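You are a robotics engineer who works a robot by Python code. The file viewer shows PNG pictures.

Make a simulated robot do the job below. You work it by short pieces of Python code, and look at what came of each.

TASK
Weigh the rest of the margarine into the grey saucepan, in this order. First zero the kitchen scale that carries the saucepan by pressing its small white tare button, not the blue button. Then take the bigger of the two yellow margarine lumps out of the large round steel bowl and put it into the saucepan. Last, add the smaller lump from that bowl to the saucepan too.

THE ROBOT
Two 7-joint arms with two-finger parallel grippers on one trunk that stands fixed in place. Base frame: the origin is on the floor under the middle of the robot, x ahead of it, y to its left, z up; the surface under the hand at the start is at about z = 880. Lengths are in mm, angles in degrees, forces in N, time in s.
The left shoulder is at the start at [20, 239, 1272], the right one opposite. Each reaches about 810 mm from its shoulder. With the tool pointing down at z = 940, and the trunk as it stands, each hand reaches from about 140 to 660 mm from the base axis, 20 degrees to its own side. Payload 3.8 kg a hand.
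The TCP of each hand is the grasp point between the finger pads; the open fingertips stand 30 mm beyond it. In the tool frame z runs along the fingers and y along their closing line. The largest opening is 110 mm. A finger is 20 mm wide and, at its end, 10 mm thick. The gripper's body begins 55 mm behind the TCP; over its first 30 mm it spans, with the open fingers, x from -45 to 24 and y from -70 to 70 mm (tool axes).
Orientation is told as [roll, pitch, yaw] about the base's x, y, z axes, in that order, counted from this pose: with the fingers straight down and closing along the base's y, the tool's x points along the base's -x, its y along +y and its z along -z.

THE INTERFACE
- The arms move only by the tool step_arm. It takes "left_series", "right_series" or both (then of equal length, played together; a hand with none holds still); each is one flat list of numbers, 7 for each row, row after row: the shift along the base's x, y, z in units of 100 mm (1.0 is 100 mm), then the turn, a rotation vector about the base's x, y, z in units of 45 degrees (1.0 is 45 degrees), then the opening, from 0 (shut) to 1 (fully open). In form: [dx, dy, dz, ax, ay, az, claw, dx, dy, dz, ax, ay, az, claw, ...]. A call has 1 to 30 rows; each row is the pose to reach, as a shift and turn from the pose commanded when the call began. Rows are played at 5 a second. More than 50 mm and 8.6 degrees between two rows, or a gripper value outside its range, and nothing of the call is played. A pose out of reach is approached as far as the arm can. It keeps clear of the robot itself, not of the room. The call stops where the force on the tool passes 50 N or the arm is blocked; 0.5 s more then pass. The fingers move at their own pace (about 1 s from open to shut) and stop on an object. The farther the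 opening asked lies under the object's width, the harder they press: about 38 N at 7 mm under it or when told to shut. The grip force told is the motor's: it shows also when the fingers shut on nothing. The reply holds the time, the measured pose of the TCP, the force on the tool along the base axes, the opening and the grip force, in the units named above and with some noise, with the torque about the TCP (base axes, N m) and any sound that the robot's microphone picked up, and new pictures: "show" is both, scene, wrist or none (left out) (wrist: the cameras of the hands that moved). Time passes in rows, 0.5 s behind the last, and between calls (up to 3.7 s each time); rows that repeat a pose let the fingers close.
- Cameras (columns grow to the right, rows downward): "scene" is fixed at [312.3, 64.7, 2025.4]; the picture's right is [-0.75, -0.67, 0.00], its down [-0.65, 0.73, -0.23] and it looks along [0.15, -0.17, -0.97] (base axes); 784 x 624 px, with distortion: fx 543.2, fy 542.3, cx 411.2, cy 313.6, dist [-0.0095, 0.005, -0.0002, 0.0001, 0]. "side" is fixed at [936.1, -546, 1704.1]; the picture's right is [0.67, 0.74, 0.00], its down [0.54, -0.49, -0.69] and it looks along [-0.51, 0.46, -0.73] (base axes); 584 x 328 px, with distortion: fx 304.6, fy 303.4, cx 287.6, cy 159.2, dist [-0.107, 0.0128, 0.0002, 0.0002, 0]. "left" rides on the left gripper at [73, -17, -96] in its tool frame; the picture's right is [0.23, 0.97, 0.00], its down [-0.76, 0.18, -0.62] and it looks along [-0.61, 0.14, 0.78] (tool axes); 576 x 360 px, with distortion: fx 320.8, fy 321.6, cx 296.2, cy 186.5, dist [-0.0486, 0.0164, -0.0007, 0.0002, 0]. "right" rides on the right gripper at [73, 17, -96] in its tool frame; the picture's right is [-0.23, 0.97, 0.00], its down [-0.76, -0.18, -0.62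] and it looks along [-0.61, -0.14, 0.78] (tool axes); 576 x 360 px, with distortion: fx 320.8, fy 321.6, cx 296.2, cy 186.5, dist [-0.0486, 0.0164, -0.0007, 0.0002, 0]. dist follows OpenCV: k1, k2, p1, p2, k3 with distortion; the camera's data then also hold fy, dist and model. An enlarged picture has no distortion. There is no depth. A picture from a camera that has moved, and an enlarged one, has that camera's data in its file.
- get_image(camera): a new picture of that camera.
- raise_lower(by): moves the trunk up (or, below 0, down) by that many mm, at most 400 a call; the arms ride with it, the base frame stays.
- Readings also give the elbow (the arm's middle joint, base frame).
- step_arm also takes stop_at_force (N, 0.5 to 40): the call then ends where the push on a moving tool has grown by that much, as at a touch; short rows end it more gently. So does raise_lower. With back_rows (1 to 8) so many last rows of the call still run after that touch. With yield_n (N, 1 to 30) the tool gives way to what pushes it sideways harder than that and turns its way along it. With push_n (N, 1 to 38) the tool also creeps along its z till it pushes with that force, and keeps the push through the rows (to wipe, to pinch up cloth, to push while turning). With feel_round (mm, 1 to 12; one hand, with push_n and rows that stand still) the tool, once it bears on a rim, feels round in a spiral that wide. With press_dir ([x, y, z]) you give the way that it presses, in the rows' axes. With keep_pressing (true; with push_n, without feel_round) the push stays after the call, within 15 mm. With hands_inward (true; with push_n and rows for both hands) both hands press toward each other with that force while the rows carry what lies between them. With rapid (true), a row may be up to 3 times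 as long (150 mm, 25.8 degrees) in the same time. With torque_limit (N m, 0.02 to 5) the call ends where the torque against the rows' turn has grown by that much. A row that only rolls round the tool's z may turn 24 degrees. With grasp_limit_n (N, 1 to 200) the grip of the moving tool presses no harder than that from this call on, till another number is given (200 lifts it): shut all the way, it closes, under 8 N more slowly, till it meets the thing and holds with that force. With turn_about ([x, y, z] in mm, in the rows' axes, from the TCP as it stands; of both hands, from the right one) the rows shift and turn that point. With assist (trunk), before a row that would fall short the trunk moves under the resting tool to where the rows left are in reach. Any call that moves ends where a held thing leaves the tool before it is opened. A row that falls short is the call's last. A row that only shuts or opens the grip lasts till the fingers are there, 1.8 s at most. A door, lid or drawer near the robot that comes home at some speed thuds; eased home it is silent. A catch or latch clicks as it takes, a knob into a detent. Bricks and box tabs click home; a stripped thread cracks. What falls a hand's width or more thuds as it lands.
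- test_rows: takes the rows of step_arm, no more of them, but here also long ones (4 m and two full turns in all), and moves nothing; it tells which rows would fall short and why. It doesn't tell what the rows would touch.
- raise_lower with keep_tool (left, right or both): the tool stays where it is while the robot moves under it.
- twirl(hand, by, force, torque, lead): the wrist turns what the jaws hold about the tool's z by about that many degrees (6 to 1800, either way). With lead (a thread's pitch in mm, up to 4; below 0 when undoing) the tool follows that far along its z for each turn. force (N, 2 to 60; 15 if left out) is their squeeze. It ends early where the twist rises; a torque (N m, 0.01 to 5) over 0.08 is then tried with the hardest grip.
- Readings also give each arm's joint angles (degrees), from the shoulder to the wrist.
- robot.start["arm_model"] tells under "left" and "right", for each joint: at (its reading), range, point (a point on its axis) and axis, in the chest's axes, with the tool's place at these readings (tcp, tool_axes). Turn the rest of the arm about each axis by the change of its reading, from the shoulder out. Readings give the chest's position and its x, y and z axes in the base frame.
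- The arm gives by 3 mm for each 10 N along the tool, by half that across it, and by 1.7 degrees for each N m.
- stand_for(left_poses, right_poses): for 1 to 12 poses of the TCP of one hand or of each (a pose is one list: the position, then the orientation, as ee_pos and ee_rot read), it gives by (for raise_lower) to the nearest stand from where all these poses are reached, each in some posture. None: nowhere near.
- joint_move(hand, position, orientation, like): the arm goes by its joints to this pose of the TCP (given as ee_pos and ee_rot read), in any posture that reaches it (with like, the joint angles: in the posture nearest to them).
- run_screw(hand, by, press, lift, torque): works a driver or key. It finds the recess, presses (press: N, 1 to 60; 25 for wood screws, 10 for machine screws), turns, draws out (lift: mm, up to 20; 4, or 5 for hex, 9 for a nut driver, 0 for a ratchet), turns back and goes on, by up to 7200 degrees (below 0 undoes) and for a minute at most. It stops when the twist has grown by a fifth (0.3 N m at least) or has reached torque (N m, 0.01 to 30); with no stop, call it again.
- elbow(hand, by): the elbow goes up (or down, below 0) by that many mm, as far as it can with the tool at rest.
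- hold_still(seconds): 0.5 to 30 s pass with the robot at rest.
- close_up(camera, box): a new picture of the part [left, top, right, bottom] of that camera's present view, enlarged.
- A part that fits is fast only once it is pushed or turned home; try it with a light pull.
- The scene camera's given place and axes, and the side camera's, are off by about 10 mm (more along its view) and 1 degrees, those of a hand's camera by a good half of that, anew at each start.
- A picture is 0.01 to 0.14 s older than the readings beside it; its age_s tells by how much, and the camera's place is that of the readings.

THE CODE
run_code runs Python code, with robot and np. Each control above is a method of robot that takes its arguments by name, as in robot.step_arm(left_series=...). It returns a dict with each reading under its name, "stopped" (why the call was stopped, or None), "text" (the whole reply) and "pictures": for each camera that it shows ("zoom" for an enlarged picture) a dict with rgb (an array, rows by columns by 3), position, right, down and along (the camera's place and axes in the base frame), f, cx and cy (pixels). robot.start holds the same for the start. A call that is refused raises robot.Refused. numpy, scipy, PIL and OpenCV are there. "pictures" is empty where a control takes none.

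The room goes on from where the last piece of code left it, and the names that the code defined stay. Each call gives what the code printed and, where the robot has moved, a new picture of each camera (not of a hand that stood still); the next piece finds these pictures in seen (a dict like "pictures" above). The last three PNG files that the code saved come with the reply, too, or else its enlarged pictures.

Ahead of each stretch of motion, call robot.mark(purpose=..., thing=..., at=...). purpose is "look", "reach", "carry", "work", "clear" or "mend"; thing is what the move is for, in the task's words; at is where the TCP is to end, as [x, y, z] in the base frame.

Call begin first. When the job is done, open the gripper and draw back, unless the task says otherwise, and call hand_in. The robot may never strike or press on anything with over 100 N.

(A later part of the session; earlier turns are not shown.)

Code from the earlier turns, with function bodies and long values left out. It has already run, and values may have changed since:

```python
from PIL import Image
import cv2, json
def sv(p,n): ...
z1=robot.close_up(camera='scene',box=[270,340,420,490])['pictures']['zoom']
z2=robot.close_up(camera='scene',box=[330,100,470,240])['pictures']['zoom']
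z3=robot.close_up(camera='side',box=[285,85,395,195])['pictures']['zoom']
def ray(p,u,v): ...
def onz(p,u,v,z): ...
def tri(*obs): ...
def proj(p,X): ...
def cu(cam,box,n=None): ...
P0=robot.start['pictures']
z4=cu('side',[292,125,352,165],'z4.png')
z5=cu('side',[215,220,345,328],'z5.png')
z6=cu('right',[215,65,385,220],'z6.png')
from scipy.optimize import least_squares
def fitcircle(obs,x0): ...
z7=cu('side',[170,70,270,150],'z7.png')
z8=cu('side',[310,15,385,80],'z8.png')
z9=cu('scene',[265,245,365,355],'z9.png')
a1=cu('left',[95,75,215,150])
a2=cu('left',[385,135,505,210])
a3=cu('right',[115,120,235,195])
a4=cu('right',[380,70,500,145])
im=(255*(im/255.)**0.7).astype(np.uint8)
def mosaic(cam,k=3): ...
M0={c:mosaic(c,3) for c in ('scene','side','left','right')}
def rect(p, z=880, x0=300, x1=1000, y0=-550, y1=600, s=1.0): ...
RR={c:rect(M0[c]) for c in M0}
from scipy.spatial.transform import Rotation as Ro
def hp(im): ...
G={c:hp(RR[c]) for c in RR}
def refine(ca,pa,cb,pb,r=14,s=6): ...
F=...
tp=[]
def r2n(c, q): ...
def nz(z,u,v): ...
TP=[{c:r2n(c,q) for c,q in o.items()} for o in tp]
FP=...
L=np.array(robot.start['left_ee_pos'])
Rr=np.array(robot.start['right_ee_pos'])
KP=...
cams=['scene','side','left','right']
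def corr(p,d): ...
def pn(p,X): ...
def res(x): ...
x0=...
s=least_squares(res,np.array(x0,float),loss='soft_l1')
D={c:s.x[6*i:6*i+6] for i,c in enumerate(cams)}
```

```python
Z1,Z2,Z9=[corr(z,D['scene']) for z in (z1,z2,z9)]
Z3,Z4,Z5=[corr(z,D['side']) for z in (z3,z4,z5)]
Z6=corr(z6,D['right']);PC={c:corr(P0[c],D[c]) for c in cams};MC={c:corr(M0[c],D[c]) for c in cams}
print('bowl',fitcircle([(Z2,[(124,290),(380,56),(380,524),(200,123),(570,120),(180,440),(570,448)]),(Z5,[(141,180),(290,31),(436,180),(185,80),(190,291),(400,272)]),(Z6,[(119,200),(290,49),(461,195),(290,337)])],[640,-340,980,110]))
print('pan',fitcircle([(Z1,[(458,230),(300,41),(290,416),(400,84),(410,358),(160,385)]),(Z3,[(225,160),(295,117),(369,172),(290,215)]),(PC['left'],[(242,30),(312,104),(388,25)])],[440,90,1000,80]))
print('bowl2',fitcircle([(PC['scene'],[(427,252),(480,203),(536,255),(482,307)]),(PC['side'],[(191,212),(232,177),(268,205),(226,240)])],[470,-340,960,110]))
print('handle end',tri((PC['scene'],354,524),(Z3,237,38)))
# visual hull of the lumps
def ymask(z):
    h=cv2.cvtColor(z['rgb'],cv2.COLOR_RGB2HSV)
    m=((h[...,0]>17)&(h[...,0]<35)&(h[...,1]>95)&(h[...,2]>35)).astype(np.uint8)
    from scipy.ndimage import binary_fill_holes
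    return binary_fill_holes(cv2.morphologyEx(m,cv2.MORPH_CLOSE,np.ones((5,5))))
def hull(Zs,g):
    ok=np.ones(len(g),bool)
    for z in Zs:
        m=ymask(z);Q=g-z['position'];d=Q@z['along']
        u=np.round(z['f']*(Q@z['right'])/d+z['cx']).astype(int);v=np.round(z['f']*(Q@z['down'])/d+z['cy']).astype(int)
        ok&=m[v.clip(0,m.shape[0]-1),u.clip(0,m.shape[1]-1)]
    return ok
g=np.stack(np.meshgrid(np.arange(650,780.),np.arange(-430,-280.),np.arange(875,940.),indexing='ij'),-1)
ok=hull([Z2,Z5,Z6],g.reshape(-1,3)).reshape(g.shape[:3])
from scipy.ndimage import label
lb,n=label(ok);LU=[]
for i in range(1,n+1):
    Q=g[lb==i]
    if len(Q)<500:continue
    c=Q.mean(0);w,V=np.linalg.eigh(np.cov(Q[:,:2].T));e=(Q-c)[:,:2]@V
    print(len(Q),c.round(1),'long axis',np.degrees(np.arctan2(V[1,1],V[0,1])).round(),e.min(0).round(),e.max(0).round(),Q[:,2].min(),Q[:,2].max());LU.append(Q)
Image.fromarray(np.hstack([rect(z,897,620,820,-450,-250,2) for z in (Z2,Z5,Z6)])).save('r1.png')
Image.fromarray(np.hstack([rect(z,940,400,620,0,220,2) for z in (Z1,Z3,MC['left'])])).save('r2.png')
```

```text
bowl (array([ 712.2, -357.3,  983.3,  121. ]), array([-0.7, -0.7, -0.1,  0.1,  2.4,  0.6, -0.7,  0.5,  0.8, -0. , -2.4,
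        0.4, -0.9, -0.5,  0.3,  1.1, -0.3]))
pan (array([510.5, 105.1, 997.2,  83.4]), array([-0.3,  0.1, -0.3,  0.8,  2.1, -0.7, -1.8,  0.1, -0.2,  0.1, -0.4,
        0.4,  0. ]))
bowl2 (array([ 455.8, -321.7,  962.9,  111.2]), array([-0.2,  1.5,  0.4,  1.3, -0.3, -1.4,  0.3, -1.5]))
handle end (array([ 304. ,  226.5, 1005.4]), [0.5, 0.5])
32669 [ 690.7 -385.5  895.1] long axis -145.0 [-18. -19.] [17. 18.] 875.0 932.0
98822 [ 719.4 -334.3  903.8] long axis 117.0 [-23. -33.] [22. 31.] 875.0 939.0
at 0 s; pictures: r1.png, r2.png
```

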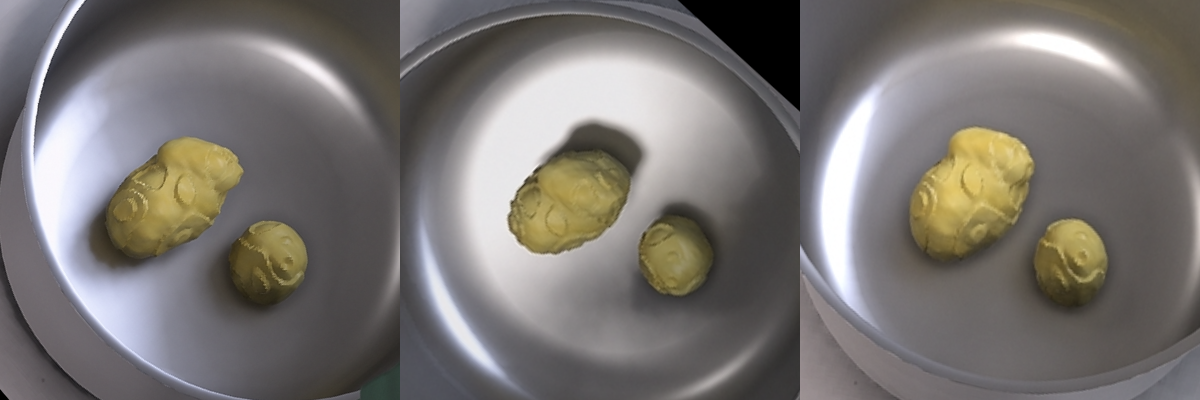

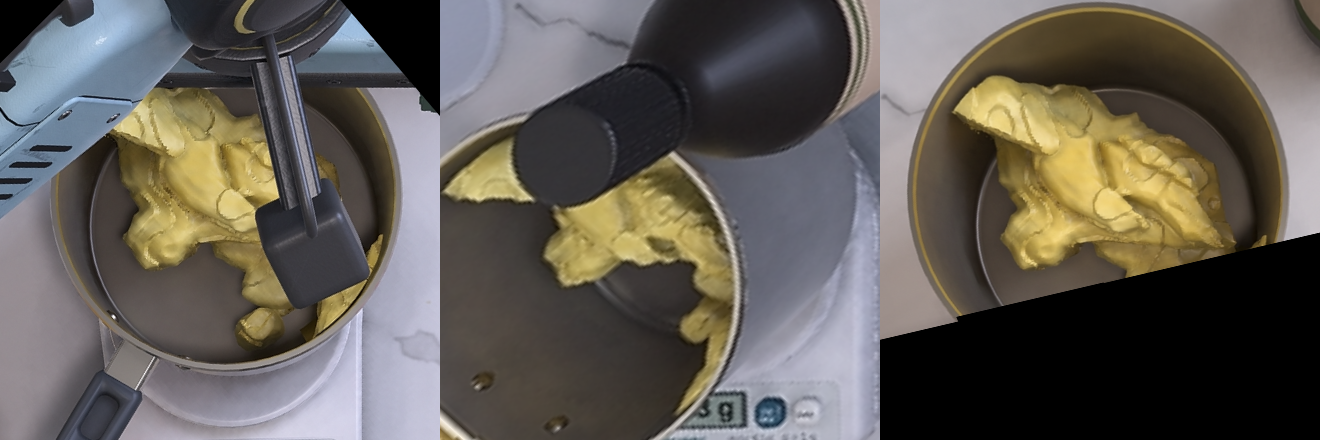

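```python
AM=robot.start['arm_model']
R0=np.diag([-1.,1,-1])
def fk(h,q,cz):
    m=AM[h];R=np.eye(3);t=np.zeros(3);pts=[]
    for i in range(7):
        p=np.array(m['point'][i]);pts.append(R@p+t)
        Ri=Ro.from_rotvec(np.array(m['axis'][i])*np.radians(q[i]-m['at'][i])).as_matrix()
        t=R@(p-Ri@p)+t;R=R@Ri
    o=np.array([0,0,cz])
    return R@np.array(m['tcp'])+t+o,R@np.array(m['tool_axes']).T,np.array(pts)+o
def ik(h,P,Rt,cz,q0,w=0.01):
    rg=np.array(AM[h]['range'])
    def f(q):
        p,R,_=fk(h,q,cz)
        return np.r_[p-P,300*Ro.from_matrix(R@Rt.T).as_rotvec(),w*(q-q0)]
    s=least_squares(f,np.clip(q0,rg[:,0]+1,rg[:,1]-1),bounds=(rg[:,0],rg[:,1]))
    return s.x,np.linalg.norm(s.fun[:6])
def ori(yaw,tilt,az):
    # yaw about z, then fingers tilted by tilt toward azimuth az
    a=np.radians(az)
    return Ro.from_rotvec(np.radians(tilt)*np.array([np.sin(a),-np.cos(a),0]))*Ro.from_euler('z',yaw,degrees=True)
def rpy(r):return r.as_euler('xyz',degrees=True)
qr=np.array(AM['right']['at']);ql=np.array(AM['left']['at'])
for P,name in (([715,-332,912],'big'),([684,-385,912],'small')):
  for yaw in (-50,-90,130,170):
    for tilt,az in ((20,-10),(25,-10),(30,-10),(30,-25),(35,-25),(35,-35),(40,-45)):
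        r=ori(yaw,tilt,az)
        q,e=ik('right',np.array(P),r.as_matrix()@R0,1090,qr)
        sf=robot.stand_for(right_poses=[list(P)+list(rpy(r))])
        print(name,yaw,tilt,az,q.round(),round(e,1),sf['text'][:80])
```

```text
big -50 20 -10 [  89.   13.  -85.   11.  -98.   70. -131.] 11.5 by: None
big -50 25 -10 [  90.   17.  -93.   20.  -93.   65. -126.] 0.0 by: None
big -50 30 -10 [  89.   25.  -92.   37. -101.   61. -114.] 0.0 by: None
big -50 30 -25 [  90.   21.  -96.   33. -105.   64. -113.] 0.0 by: None
big -50 35 -25 [  90.   25.  -95.   43. -113.   62. -105.] 0.0 by: None
big -50 35 -35 [  91.   20.  -99.   37. -112.   65. -106.] 0.0 by: None
big -50 40 -45 [  91.   17. -103.   35. -117.   67. -103.] 0.0 by: None
big -90 20 -10 [ 89.  13. -85.  11. -98.  70. -91.] 11.5 by: None
big -90 25 -10 [ 90.  17. -93.  20. -93.  65. -86.] 0.0 by: None
big -90 30 -10 [  89.   25.  -90.   37. -102.   61.  -75.] 0.0 by: None
big -90 30 -25 [  90.   21.  -94.   33. -106.   64.  -73.] 0.0 by: None
big -90 35 -25 [  88.   25.  -91.   43. -116.   63.  -65.] 0.0 by: None
big -90 35 -35 [  90.   21.  -96.   37. -115.   66.  -66.] 0.0 by: None
big -90 40 -45 [  90.   17. -100.   35. -120.   68.  -63.] 0.0 by: None
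big 130 20 -10 [  81.   19. -147.    2. -164.  -54. -172.] 197.5 by: None
big 130 25 -10 [  80.   19. -147.    2. -164.  -50. -172.] 185.4 by: None
big 130 30 -10 [  80.   18. -147.    2. -164.  -46. -172.] 174.1 by: None
big 130 30 -25 [  99.   27. -147.   55. -164.   -0. -172.] 212.1 by: None
big 130 35 -25 [ 100.   27. -147.   61. -164.   11. -172.] 203.4 by: None
big 130 35 -35 [ 100.   27. -147.   65. -164.   17. -172.] 230.3 by: None
big 130 40 -45 [ 100.   26. -147.   70. -164.   30. -172.] 255.6 by: None
big 170 20 -10 [  85.   17. -147.    2. -164.  -66. -172.] 279.7 by: None
big 170 25 -10 [  84.   16. -147.    2. -164.  -61. -172.] 281.4 by: None
big 170 30 -10 [  84.   16. -147.    2. -164.  -57. -172.] 283.5 by: None
big 170 30 -25 [  83.   16. -147.    2. -164.  -56. -172.] 317.5 by: None
big 170 35 -25 [  82.   15. -147.    2. -164.  -50. -172.] 324.6 by: None
big 170 35 -35 [  82.   16. -147.    2. -164.  -51. -172.] 349.8 by: None
big 170 40 -45 [  80.   16. -147.    2. -164.  -47. -172.] 386.6 by: None
small -50 20 -10 [  90.   27.  -92.   29.  -93.   70. -127.] 0.0 by: None
small -50 25 -10 [  90.   33.  -91.   42.  -98.   66. -119.] 0.0 by: None
small -50 30 -10 [  89.   37.  -90.   51. -104.   62. -113.] 0.0 by: -200.0
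small -50 30 -25 [  90.   34.  -93.   50. -109.   65. -110.] 0.0 by: -200.0
small -50 35 -25 [  89.   37.  -92.   56. -116.   63. -104.] 0.0 by: -200.0
small -50 35 -35 [  90.   34.  -95.   53. -117.   67. -103.] 0.0 by: -200.0
small -50 40 -45 [  90.   31.  -98.   53. -124.   70.  -99.] 0.0 by: -200.0
small -90 20 -10 [ 90.  27. -91.  29. -93.  70. -87.] 0.0 by: None
small -90 25 -10 [ 89.  33. -90.  42. -99.  66. -79.] 0.0 by: None
small -90 30 -10 [  87.   37.  -87.   51. -105.   62.  -73.] 0.0 by: -200.0
small -90 30 -25 [  89.   34.  -90.   50. -111.   67.  -70.] 0.0 by: -200.0
small -90 35 -25 [  86.   37.  -87.   56. -119.   65.  -65.] 0.0 by: -200.0
small -90 35 -35 [  88.   34.  -90.   53. -121.   69.  -64.] 0.0 by: -200.0
small -90 40 -45 [  88.   31.  -93.   53. -127.   72.  -61.] 0.0 by: -200.0
small 130 20 -10 [  80.   24. -147.    2. -164.  -57. -172.] 191.1 by: None
small 130 25 -10 [  81.   23. -147.    2. -164.  -54. -172.] 179.9 by: None
small 130 30 -10 [  80.   23. -147.    2. -164.  -50. -172.] 169.7 by: -200.0
small 130 30 -25 [  79.   22. -147.    2. -164.  -46. -172.] 205.3 by: -200.0
small 130 35 -25 [  99.   31. -147.   59. -164.    7. -172.] 210.4 by: -200.0
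small 130 35 -35 [ 100.   31. -147.   65. -164.   17. -172.] 235.8 by: -200.0
small 130 40 -45 [ 100.   31. -147.   73. -164.   33. -172.] 258.9 by: -200.0
small 170 20 -10 [  85.   21. -147.    2. -164.  -69. -172.] 285.6 by: None
small 170 25 -10 [  84.   21. -147.    2. -164.  -64. -172.] 287.7 by: None
small 170 30 -10 [  84.   20. -147.    2. -164.  -60. -172.] 290.2 by: -200.0
small 170 30 -25 [  83.   20. -147.    2. -164.  -58. -172.] 322.8 by: -200.0
small 170 35 -25 [  82.   20. -147.    2. -164.  -53. -172.] 329.9 by: -200.0
small 170 35 -35 [  81.   20. -147.    2. -164.  -53. -172.] 353.9 by: -200.0
small 170 40 -45 [  80.   20. -147.    2. -164.  -48. -172.] 389.5 by: -200.0
at 0 s; pictures: scene, side
```

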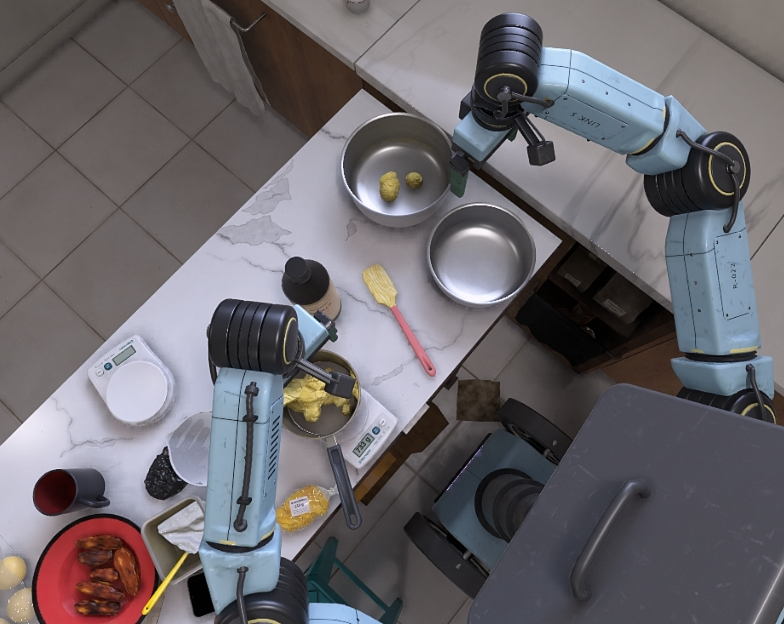

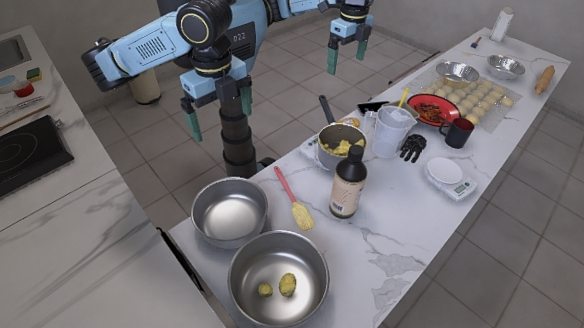

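```python
def rows_from(p0,r0,poses):
    out=[]
    for p,r,g_ in poses:
        out+=list((np.array(p)-p0)/100)+list(np.degrees((r*r0.inv()).as_rotvec())/45)+[g_]
    return [float(x) for x in out]
I=Ro.identity()
for tilt,az in ((26,-10),(30,-10),(30,-25),(35,-25),(35,-35),(40,-30),(40,-45)):
    P=np.array([708,-329,912+200])
    poses=[(Rr+(P-Rr)*t,ori(-225*t,tilt*t,az),.7) for t in np.linspace(0,1,16)[1:]]
    t=robot.test_rows(right_series=rows_from(Rr,I,poses))
    print(tilt,az,t['text'])
```

```text
26 -10 right hand would fall short: row 13, 14, 15 (row 13: the arm is stretched; short by 15.0 mm and 252.0 degrees; another posture of the arm reaches the last pose; with assist the robot looks for a place from which the rows are in reach)
30 -10 right hand would fall short: row 13, 14, 15 (row 13: the arm is stretched; short by 15.0 mm and 244.0 degrees; another posture of the arm reaches the last pose; with assist the robot looks for a place from which the rows are in reach)
30 -25 right hand would fall short: row 13, 14, 15 (row 13: the arm is stretched; short by 14.0 mm and 233.0 degrees; another posture of the arm reaches the last pose; with assist the robot looks for a place from which the rows are in reach)
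35 -25 right hand would fall short: row 13, 14, 15 (row 13: the arm is stretched; short by 13.0 mm and 226.0 degrees; another posture of the arm reaches the last pose; with assist the robot looks for a place from which the rows are in reach)
35 -35 right hand would fall short: row 13, 14, 15 (row 13: the arm is stretched; short by 14.0 mm and 220.0 degrees; another posture of the arm reaches the last pose; with assist the robot looks for a place from which the rows are in reach)
40 -30 right hand would fall short: row 13, 14, 15 (row 13: the arm is stretched; short by 13.0 mm and 218.0 degrees; another posture of the arm reaches the last pose; with assist the robot looks for a place from which the rows are in reach)
40 -45 right hand would fall short: row 13, 14, 15 (row 13: the arm is stretched; short by 14.0 mm and 211.0 degrees; another posture of the arm reaches the last pose; with assist the robot looks for a place from which the rows are in reach)
at 0 s; pictures: scene, side
```

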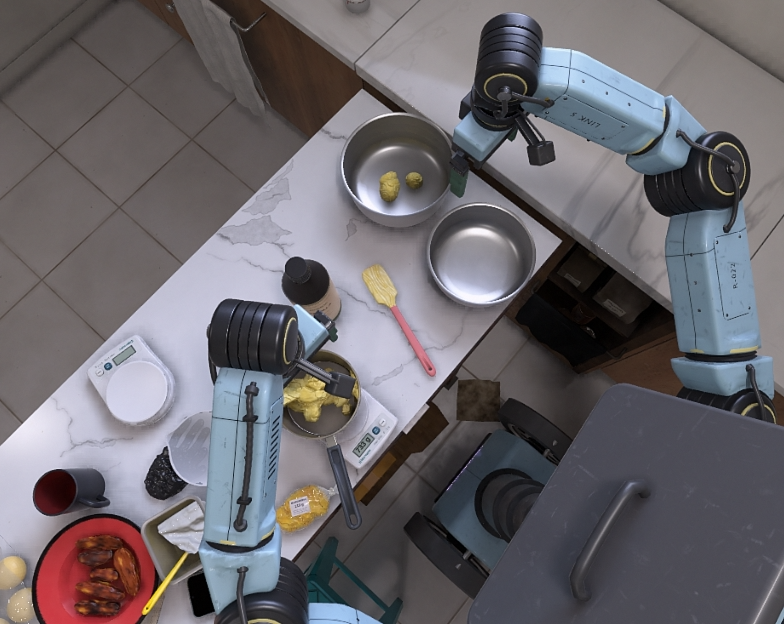

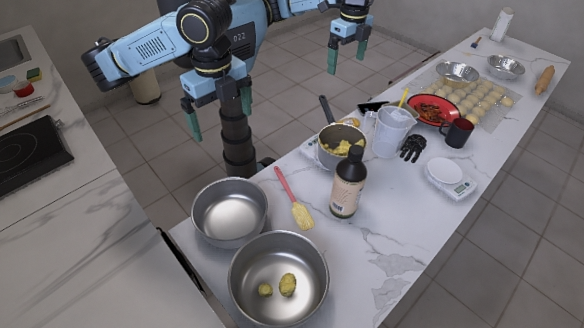

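```python
for tilt,az in ((20,-10),(23,-10),(26,-10),(26,-25),(30,-25),(30,-35),(35,-45)):
    P=np.array([708,-329,912+190])
    poses=[(Rr+(P-Rr)*t,ori(-150*t,tilt*t,az),.7) for t in np.linspace(0,1,16)[1:]]
    t=robot.test_rows(right_series=rows_from(Rr,I,poses))
    print(tilt,az,t['text'],ik('right',P,ori(-150,tilt,az).as_matrix()@R0,1272,qr)[0].round())
for dz in (0,180):
    P=np.array([388,61,935+dz])
    poses=[(L+(P-L)*t,ori(0,20*t,0),0) for t in np.linspace(0,1,11)[1:]]
    print(dz,robot.test_rows(left_series=rows_from(L,I,poses))['text'])
    q,e=ik('left',P-[0,0,dz],ori(0,20,0).as_matrix()@R0,1272-dz,ql);print(q.round(),fk('left',q,1272-dz)[2].round())
zz=cu('side',[60,0,400,190],'z7.png')
zz=cu('scene',[430,0,620,210],'z8.png')
zz=cu('scene',[345,410,405,470],'z9.png')
```

```text
20 -10 right hand would fall short: row 15 (row 15: joint 4 at its end (1 is at the shoulder); short by 11.0 mm and 5.0 degrees; no clear posture reaches the last pose from here; it does with the tool turned by [14.0, -26.0, 7.0] degrees about the base axes; with assist the robot looks for a place from which the rows are in reach) [ 91.  12. -89.  11. -94.  71. -31.]
23 -10 every row is in reach [ 91.  18. -92.  22. -94.  68. -24.]
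26 -10 every row is in reach [  90.   23.  -89.   34. -100.   66.  -18.]
26 -25 every row is in reach [  91.   19.  -93.   29. -103.   68.  -17.]
30 -25 every row is in reach [  89.   24.  -88.   39. -112.   68.  -10.]
30 -35 every row is in reach [  90.   19.  -92.   33. -112.   70.  -12.]
35 -45 every row is in reach [  90.   17.  -94.   33. -118.   72.   -8.]
0 every row is in reach
[  71.   26. -100.  115.   47.  -82.   95.] [[  20.  170. 1272.]
 [  20.  239. 1272.]
 [ 102.  281. 1244.]
 [ 305.  354. 1171.]
 [ 329.  261. 1145.]
 [ 323.   61. 1114.]
 [ 342.   61. 1062.]]
180 every row is in reach
[ 92.  27. -88. 122.  73. -94.  94.] [[  20.  170. 1092.]
 [  20.  239. 1092.]
 [ 106.  283. 1094.]
 [ 320.  360. 1102.]
 [ 341.  262. 1107.]
 [ 323.   61. 1114.]
 [ 342.   61. 1062.]]
at 0 s; pictures: scene, side, z7.png, z8.png, z9.png
```

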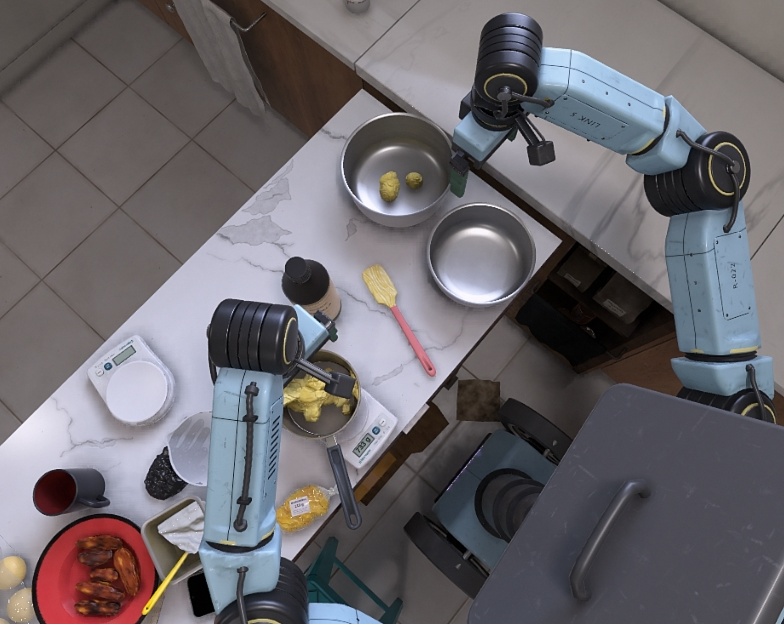

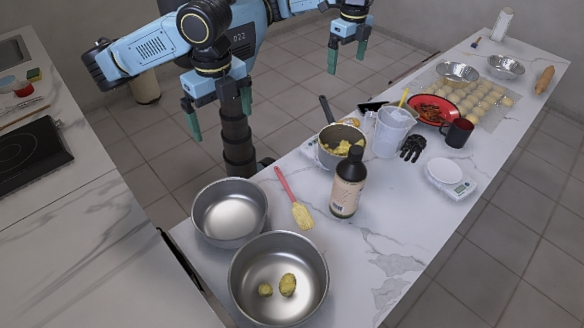

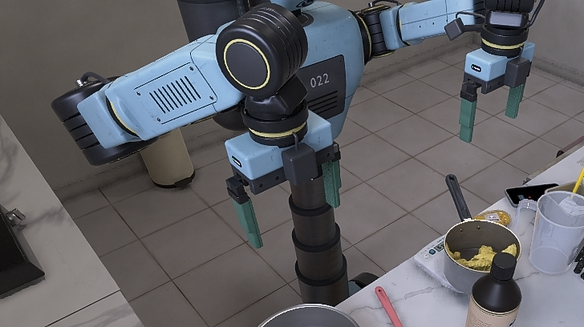

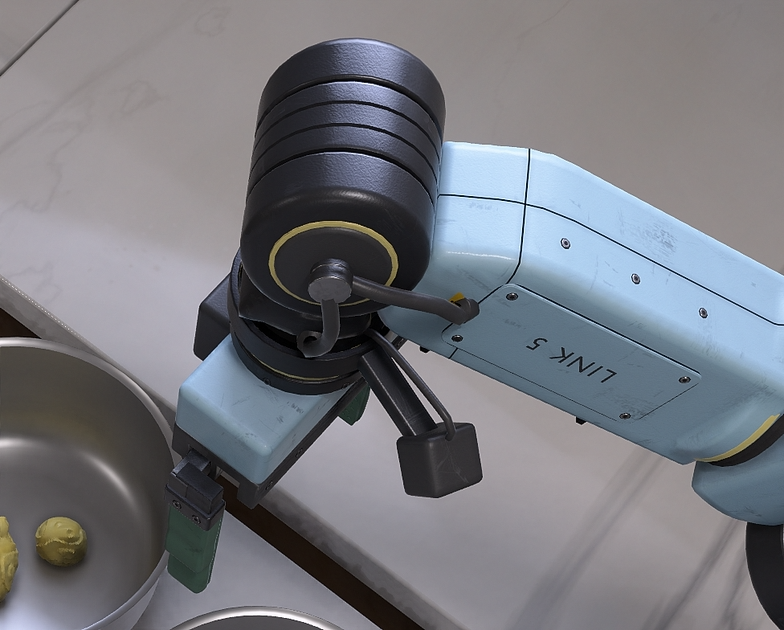

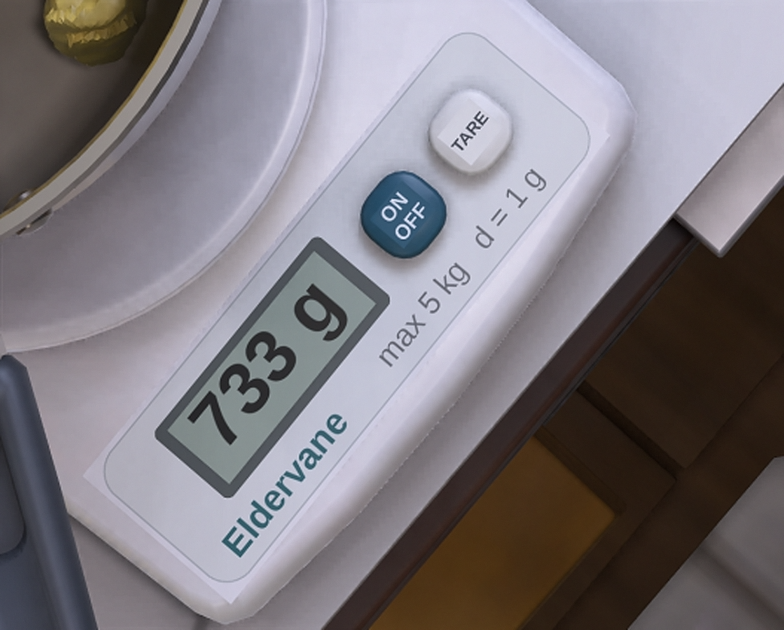

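```python
from math import comb
CMD={'left':[np.array([494.8,81.6,1308.]),I,1.0],'right':[np.array([497.6,-314.4,1319.8]),I,1.0]}
def bez(ps,t):
    n=len(ps)-1;return sum(comb(n,i)*t**i*(1-t)**(n-i)*np.array(p,float) for i,p in enumerate(ps))
def sample(fn,vmax=42,wmax=8,ramp=2.5):
    ts=np.linspace(0,1,301);S=[fn(t) for t in ts]
    c=np.r_[0,np.cumsum([max(np.linalg.norm(b[0]-a[0])/vmax,np.degrees((b[1]*a[1].inv()).magnitude())/wmax,1e-6) for a,b in zip(S,S[1:])])]
    n=1
    while True:
        k=np.arange(n);v=np.minimum(1,np.minimum(k+.7,n-k-.3)/ramp)
        if v.sum()>=c[-1]:break
        n+=1
    return [fn(t) for t in np.interp(np.cumsum(v)/v.sum()*c[-1],c,ts)]
def brief(r,h):
    print({k:v for k,v in r.items() if k.startswith(h) or k in('stopped','clock','chest position')})
def play(h,poses,**kw):
    r=robot.step_arm(**{h+'_series':rows_from(CMD[h][0],CMD[h][1],poses)},**kw)
    CMD[h]=list(poses[-1]);print(r['text']);return r
def sm(t):t=min(max(t,0),1);return t*t*(3-2*t)
A=np.array([388,61,957.])
p0=CMD['left'][0]
poses=sample(lambda t:(bez([p0,[388,61,1130],A],t),ori(0,20*sm(t/.75),0),1-sm(t/.7)))
print(len(poses),robot.test_rows(left_series=rows_from(p0,I,poses))['text'])
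robot.mark(purpose='reach',thing='white tare button',at=A.tolist())
r=play('left',poses)
```

```text
11 every row is in reach
clock: 2.7
left_ee_pos: [388.2, 59.7, 957.8]
left_ee_rot: [-0.2, -20.0, 0.3]
left_contact_force: [-0.2, 0.2, 1.1]
left_torque: [-0.01, 0.01, 0.04]
left_grip_width: 0.0
left_grasp_force: 29.7
left_joint angles: [85.1, 23.5, -111.2, 116.6, 54.4, -74.9, 102.7]
left_elbow: [325.5, 341.6, 1236.4]
right_ee_pos: [497.9, -313.9, 1319.9]
right_ee_rot: [0.0, -0.1, 0.0]
right_contact_force: [-0.5, 0.5, -0.7]
right_torque: [-0.03, 0.01, 0.03]
right_grip_width: 110.1
right_grasp_force: 0.0
right_joint angles: [113.6, 42.0, -84.9, 71.2, -79.2, 115.2, -147.7]
right_elbow: [258.4, -433.8, 1379.0]
left joints allow a turn about the tool's z of: [300.0, -160.0]
trunk travel left (down, up): [-369.0, 201.0]
chest position: [-0.8, 0.3, 1272.1]
chest axes: [[1.0, 0.0, 0.0001], [0.0, 1.0, -0.0001], [-0.0001, 0.0001, 1.0]]
at 3 s; pictures: scene, left, side
```

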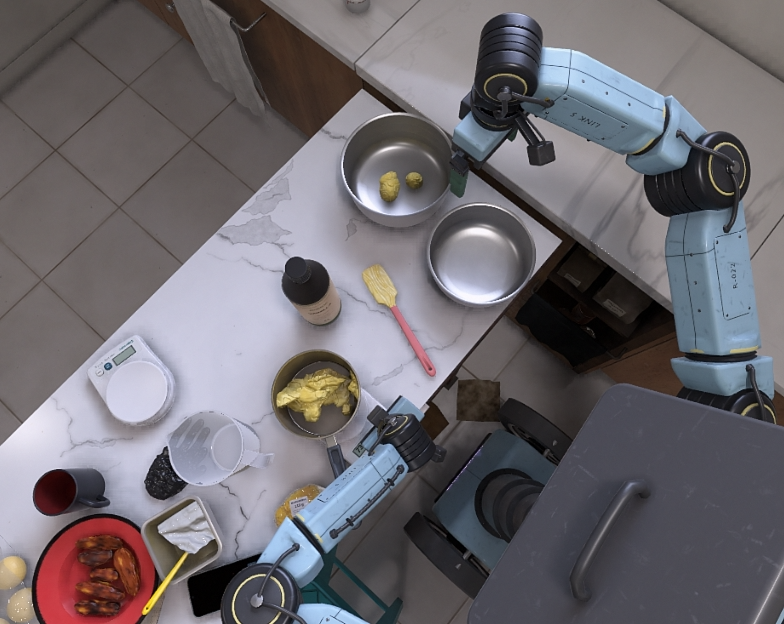

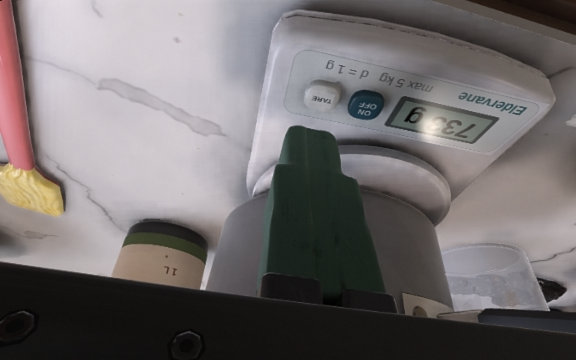

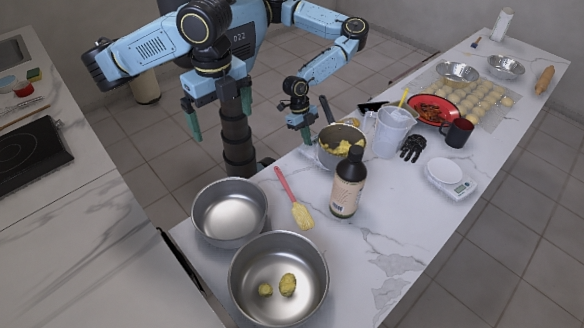

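```python
b1=corr(cu('left',[260,65,410,160],'z1.png'),D['left'])
b2=corr(cu('side',[280,110,360,165],'z2.png'),D['side'])
b3=corr(cu('scene',[262,342,372,446],'z3.png'),D['scene'])
pl=corr(seen['left'],D['left'])
print(tri((pl,322,99),(Z1,549,346),(Z4,166,175)),tri((pl,367,108),(Z1,521,379),(Z4,196,155)))
Rt=Ro.from_euler('xyz',r['left_ee_rot'],degrees=True).as_matrix()@R0
E=[np.array(r['left_ee_pos'])+Rt@[10,y,30] for y in (-10,0,10)]
print(np.round(E,1),proj(b1,E).round(),proj(b2,E).round())
```

```text
(array([389.5,  63.9, 905. ]), [0.9, 0.9, 0.8]) (array([389.2,  84.1, 904.5]), [0.9, 0.7, 0.9])
[[389.1  49.6 926.2]
 [389.1  59.6 926.2]
 [389.   69.6 926.2]] [[ 99. 232.]
 [193. 252.]
 [285. 270.]] [[197. 202.]
 [209. 194.]
 [220. 187.]]
at 3 s; pictures: z1.png, z2.png, z3.png
```

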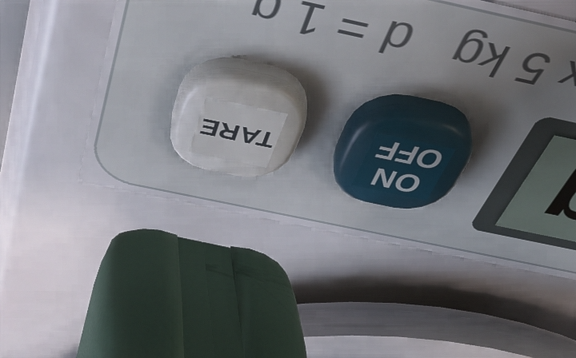

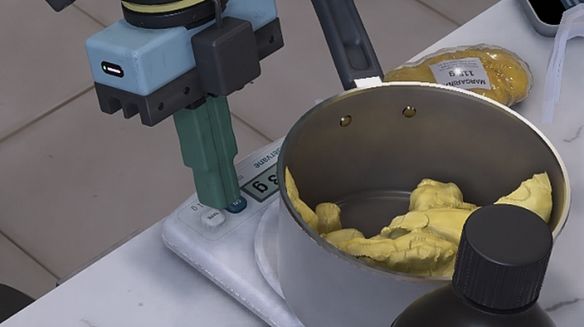

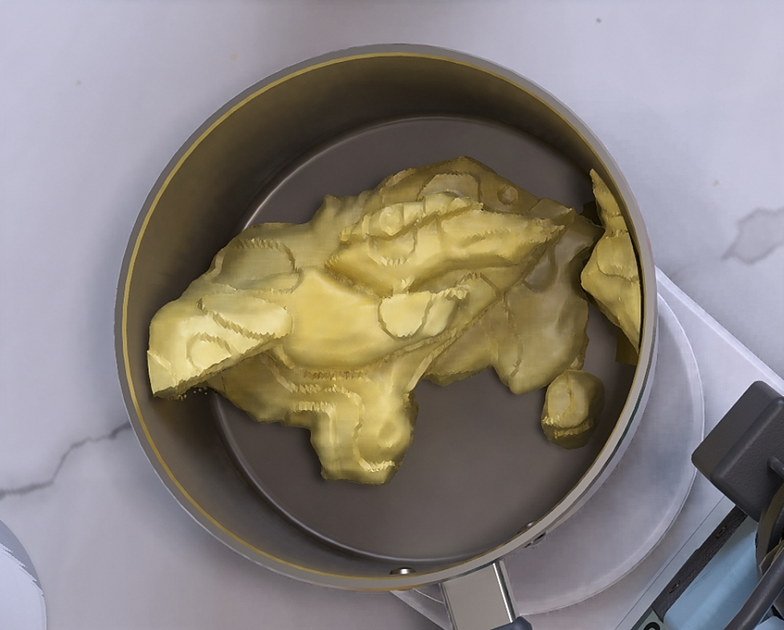

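```python
p0,r0,_=CMD['left']
dz=[5,10,15,18,20,21.2,22.4,23.6,24.8,26,27,28,20,6]
poses=[(p0+[0,1.2,-d],r0,0) for d in dz]
robot.mark(purpose='work',thing='white tare button',at=[388,62,934])
r=play('left',poses,stop_at_force=6,back_rows=2)
cu('left',[270,50,530,180],'z1.png');
```

```text
clock: 5.6
left_ee_pos: [387.2, 62.6, 958.4]
left_ee_rot: [-0.2, -20.0, 0.3]
left_contact_force: [-0.6, 0.2, -0.3]
left_torque: [-0.01, 0.02, 0.04]
left_grip_width: 0.0
left_grasp_force: 29.7
left_joint angles: [84.8, 24.2, -110.4, 116.8, 54.4, -75.3, 101.8]
left_elbow: [324.0, 343.5, 1235.5]
right_ee_pos: [497.9, -314.1, 1319.9]
right_ee_rot: [0.0, -0.1, 0.0]
right_contact_force: [0.1, 0.3, -0.7]
right_torque: [0.0, 0.01, 0.0]
right_grip_width: 110.1
right_grasp_force: 0.0
right_joint angles: [113.6, 42.0, -84.9, 71.2, -79.2, 115.2, -147.7]
right_elbow: [258.4, -433.8, 1379.0]
left joints allow a turn about the tool's z of: [300.0, -160.0]
a touch in row 8; it went on from row 13
trunk travel left (down, up): [-369.0, 201.0]
chest position: [-0.8, 0.2, 1272.0]
chest axes: [[1.0, 0.0, 0.0001], [0.0, 1.0, 0.0], [-0.0001, 0.0, 1.0]]
heard: click
at 6 s; pictures: scene, side, z1.png
```

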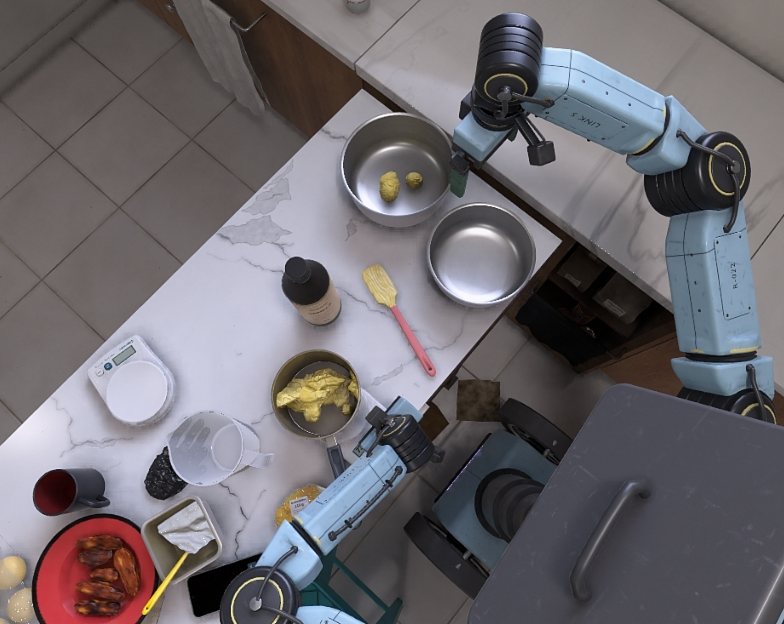

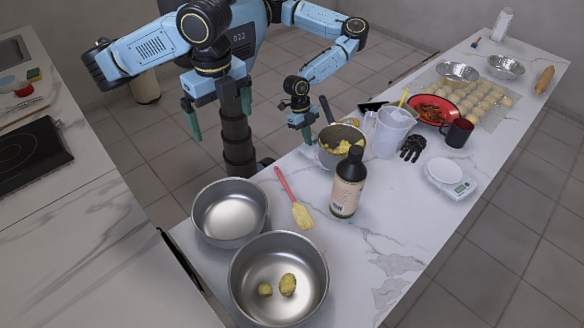

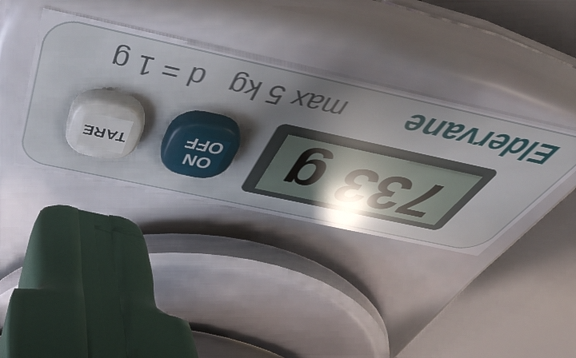

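```python
cu('left',[270,50,530,180],'z1.png')
r=robot.hold_still(seconds=1.0);brief(r,'left')
cu('left',[270,50,530,180],'z2.png');
```

```text
{'stopped': None, 'clock': 6.6, 'left_ee_pos': [387.3, 62.5, 958.0], 'left_ee_rot': [-0.2, -20.0, 0.3], 'left_contact_force': [-0.3, -0.6, -0.4], 'left_mean force': [-0.02, 0.15, -0.08], 'left_torque': [-0.02, -0.05, 0.0], 'left_grip_width': 0.0, 'left_grasp_force': 29.5, 'left_joint angles': [84.8, 24.2, -110.4, 116.8, 54.4, -75.3, 101.8], 'left_elbow': [319.2, 346.9, 1234.3], 'chest position': [-0.7, 0.2, 1272.0]}
at 7 s; pictures: scene, side, z1.png, z2.png
```

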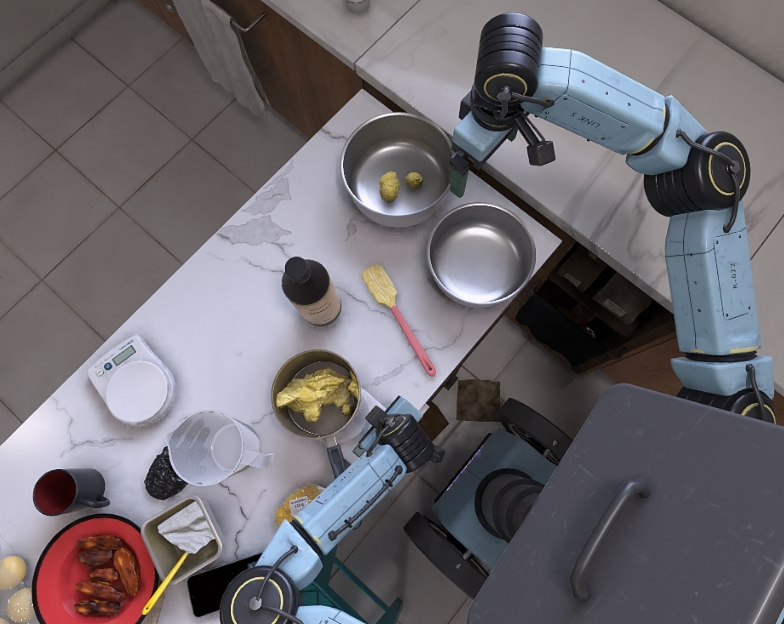

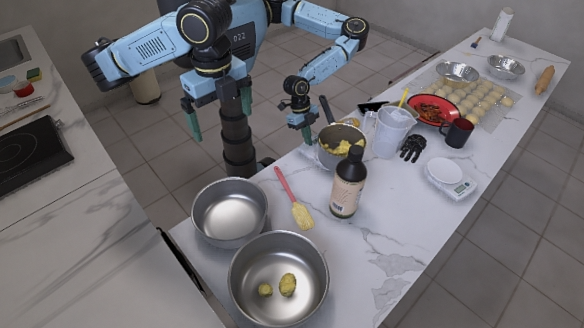

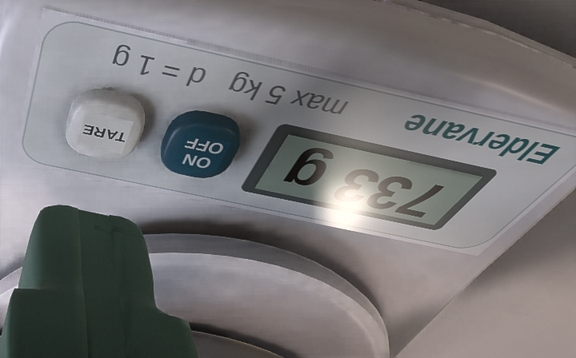

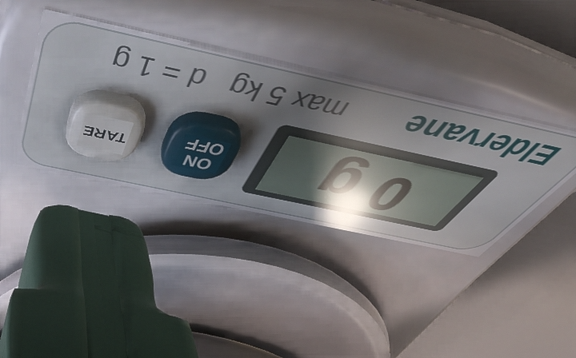

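```python
CMD['left']=[np.array([387.5,62.4,958.]),ori(0,20,0),0]
def boxpts(x,y,z,s=4):
    ax=[np.linspace(a,b,max(2,int(abs(b-a)/s)+1)) for a,b in (x,y,z)]
    Q=np.stack(np.meshgrid(*ax,indexing='ij'),-1).reshape(-1,3)
    on=sum(((Q[:,i]==ax[i][0])|(Q[:,i]==ax[i][-1])).astype(int) for i in range(3))
    return Q[on>=2]
def grip(w,side=1):
    f=[];b=[]
    for s_ in (1,-1):
        f+=[boxpts((-10,10),(s_*w/2,s_*(w/2+10)),(0,30)),boxpts((-10,10),(s_*w/2,s_*(w/2+16)),(-42,2))]
        b+=[boxpts((-13,13),(s_*w/2,s_*(w/2+19)),(-62,-42))]
    b+=[boxpts((-24,24),(-60,60),(-105,-55)),boxpts((-45,-24),(-17,17),(-105,-62)),boxpts((62,100),(0,38),(-128,-85))]
    a=np.linspace(0,2*np.pi,40)
    b+=[np.stack([42*np.cos(a),42*np.sin(a),0*a+z],1) for z in (-108,-125,-140)]
    return np.vstack(f),np.vstack(b)
def draw(z,Q,col=(255,0,0),im=None):
    im=z['rgb'].copy() if im is None else im
    for u,v in proj(z,Q):
        if abs(u)<5e3 and abs(v)<5e3: cv2.circle(im,(int(round(u)),int(round(v))),1,col,-1)
    return im
Rt=Ro.from_euler('xyz',[-0.2,-20,0.3],degrees=True).as_matrix()@R0
i1=draw(b2,np.vstack(grip(0))@Rt.T+[388.2,59.7,957.8])
i2=draw(corr(z7,D['side']),np.vstack(grip(110))@R0.T+Rr)
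Image.fromarray(np.vstack([i1,i2])).resize((876,981)).save('z1.png')
# plane sweep of the pan's contents
def hp2(im):
    g=cv2.cvtColor(im,cv2.COLOR_RGB2GRAY).astype(np.float32);return cv2.GaussianBlur(g,(0,0),1.2)-cv2.GaussianBlur(g,(0,0),8)
def ncc(a,b,s=7):
    B=lambda x:cv2.GaussianBlur(x,(0,0),s);return B(a*b)/np.sqrt(B(a*a)*B(b*b)+1)
zs=np.arange(905,1000,1.5);S=[]
for z in zs:
    a,b,c=[hp2(rect(p,z,420,600,15,195,3)) for p in (b3,MC['left'],b2)]
    S.append(ncc(a,b)+.5*np.maximum(ncc(a,c),.3))
Hm=zs[np.argmax(S,0)]
im=cv2.resize(rect(b3,935,420,600,15,195,3),None,fx=5/3,fy=5/3)
for x in range(440,590,10):
    for y in range(35,185,10):
        cv2.putText(im,'%d'%(Hm[(600-x)*3,(195-y)*3]-900),((195-y)*5-9,(600-x)*5+4),0,.42,(0,0,255),1)
for x in range(440,590,10):cv2.putText(im,str(x),(0,(600-x)*5+4),0,.42,(255,0,0),1)
for y in range(35,185,10):cv2.putText(im,str(y),((195-y)*5-12,12),0,.42,(255,0,0),1)
Image.fromarray(im).save('z2.png')
def clear_cyl(Q,c,rin,zr):
    rr=np.hypot(Q[:,0]-c[0],Q[:,1]-c[1])
    d=np.where(Q[:,2]<zr,rin-rr,np.hypot(np.maximum(np.abs(rr-rin-2.5)-2.5,0),Q[:,2]-zr))
    return d.min()
BC=(712.2,-357.3);BIG=np.array([720,-335,899.]);SM=np.array([691,-386,895.])
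for yaw in (-200,-210,-220):
  for tilt,az in ((24,-10),(26,-10),(26,-20),(28,-20),(28,-30),(31,-35)):
    ro=ori(yaw,tilt,az);Rt=ro.as_matrix()@R0;P=BIG-Rt@[0,0,19]
    f,b=grip(64);f=f@Rt.T+P;b=b@Rt.T+P
    q,e=ik('right',P,Rt,1100,np.array([90,20,-90,35,-105,66,40.]))
    print(yaw,tilt,az,P.round(),'low',f[:,2].min().round(1),'rim',clear_cyl(b,BC,114,985).round(1),'small',(np.linalg.norm(f-SM,axis=1).min()-18).round(1),q.round(),round(e,1))
```

```text
-200 24 -10 [ 712. -334.  916.] low 882.0 rim 14.2 small -2.1 [ 88.  16. -86.  18. -99.  66.  23.] 0.0
-200 26 -10 [ 712. -334.  916.] low 881.6 rim 12.3 small -2.5 [  88.   21.  -87.   29. -101.   65.   29.] 0.0
-200 26 -20 [ 712. -332.  916.] low 884.7 rim 5.6 small -2.1 [  89.   19.  -89.   26. -103.   66.   30.] 0.0
-200 28 -20 [ 712. -332.  916.] low 884.6 rim 2.7 small -2.1 [  89.   22.  -91.   33. -105.   65.   35.] 0.0
-200 28 -30 [ 712. -331.  916.] low 881.2 rim -2.8 small -2.3 [  89.   17.  -93.   27. -107.   67.   34.] 0.0
-200 31 -35 [ 712. -329.  915.] low 879.0 rim -11.7 small -2.7 [  89.   18.  -95.   31. -110.   67.   39.] 0.0
-210 24 -10 [ 712. -334.  916.] low 879.3 rim 18.5 small -1.4 [  88.   16.  -85.   18. -100.   66.   33.] 0.0
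-210 26 -10 [ 712. -334.  916.] low 878.7 rim 16.9 small -2.0 [  88.   21.  -87.   29. -101.   65.   39.] 0.0
-210 26 -20 [ 712. -332.  916.] low 881.6 rim 9.9 small 1.4 [  89.   19.  -89.   26. -104.   66.   40.] 0.0
-210 28 -20 [ 712. -332.  916.] low 881.2 rim 7.5 small 1.3 [  89.   22.  -90.   33. -106.   65.   45.] 0.0
-210 28 -30 [ 712. -331.  916.] low 884.6 rim 1.2 small 0.2 [  89.   17.  -92.   27. -107.   67.   44.] 0.0
-210 31 -35 [ 712. -329.  915.] low 882.6 rim -7.4 small -0.9 [  89.   18.  -95.   31. -111.   67.   49.] 0.0
-220 24 -10 [ 712. -334.  916.] low 876.9 rim 20.4 small -2.2 [  88.   16.  -85.   18. -100.   66.   43.] 0.0
-220 26 -10 [ 712. -334.  916.] low 876.1 rim 16.4 small -2.7 [  88.   21.  -87.   29. -102.   65.   49.] 0.0
-220 26 -20 [ 712. -332.  916.] low 878.7 rim 13.5 small -2.0 [  89.   19.  -89.   26. -104.   66.   50.] 0.0
-220 28 -20 [ 712. -332.  916.] low 878.1 rim 10.0 small -2.0 [  88.   22.  -90.   33. -106.   65.   55.] 0.0
-220 28 -30 [ 712. -331.  916.] low 881.2 rim 5.6 small -1.9 [  89.   17.  -92.   27. -108.   67.   54.] 0.0
-220 31 -35 [ 712. -329.  915.] low 882.6 rim -2.3 small -1.9 [  89.   18.  -94.   31. -111.   67.   59.] 0.0
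at 7 s; pictures: z1.png, z2.png
```

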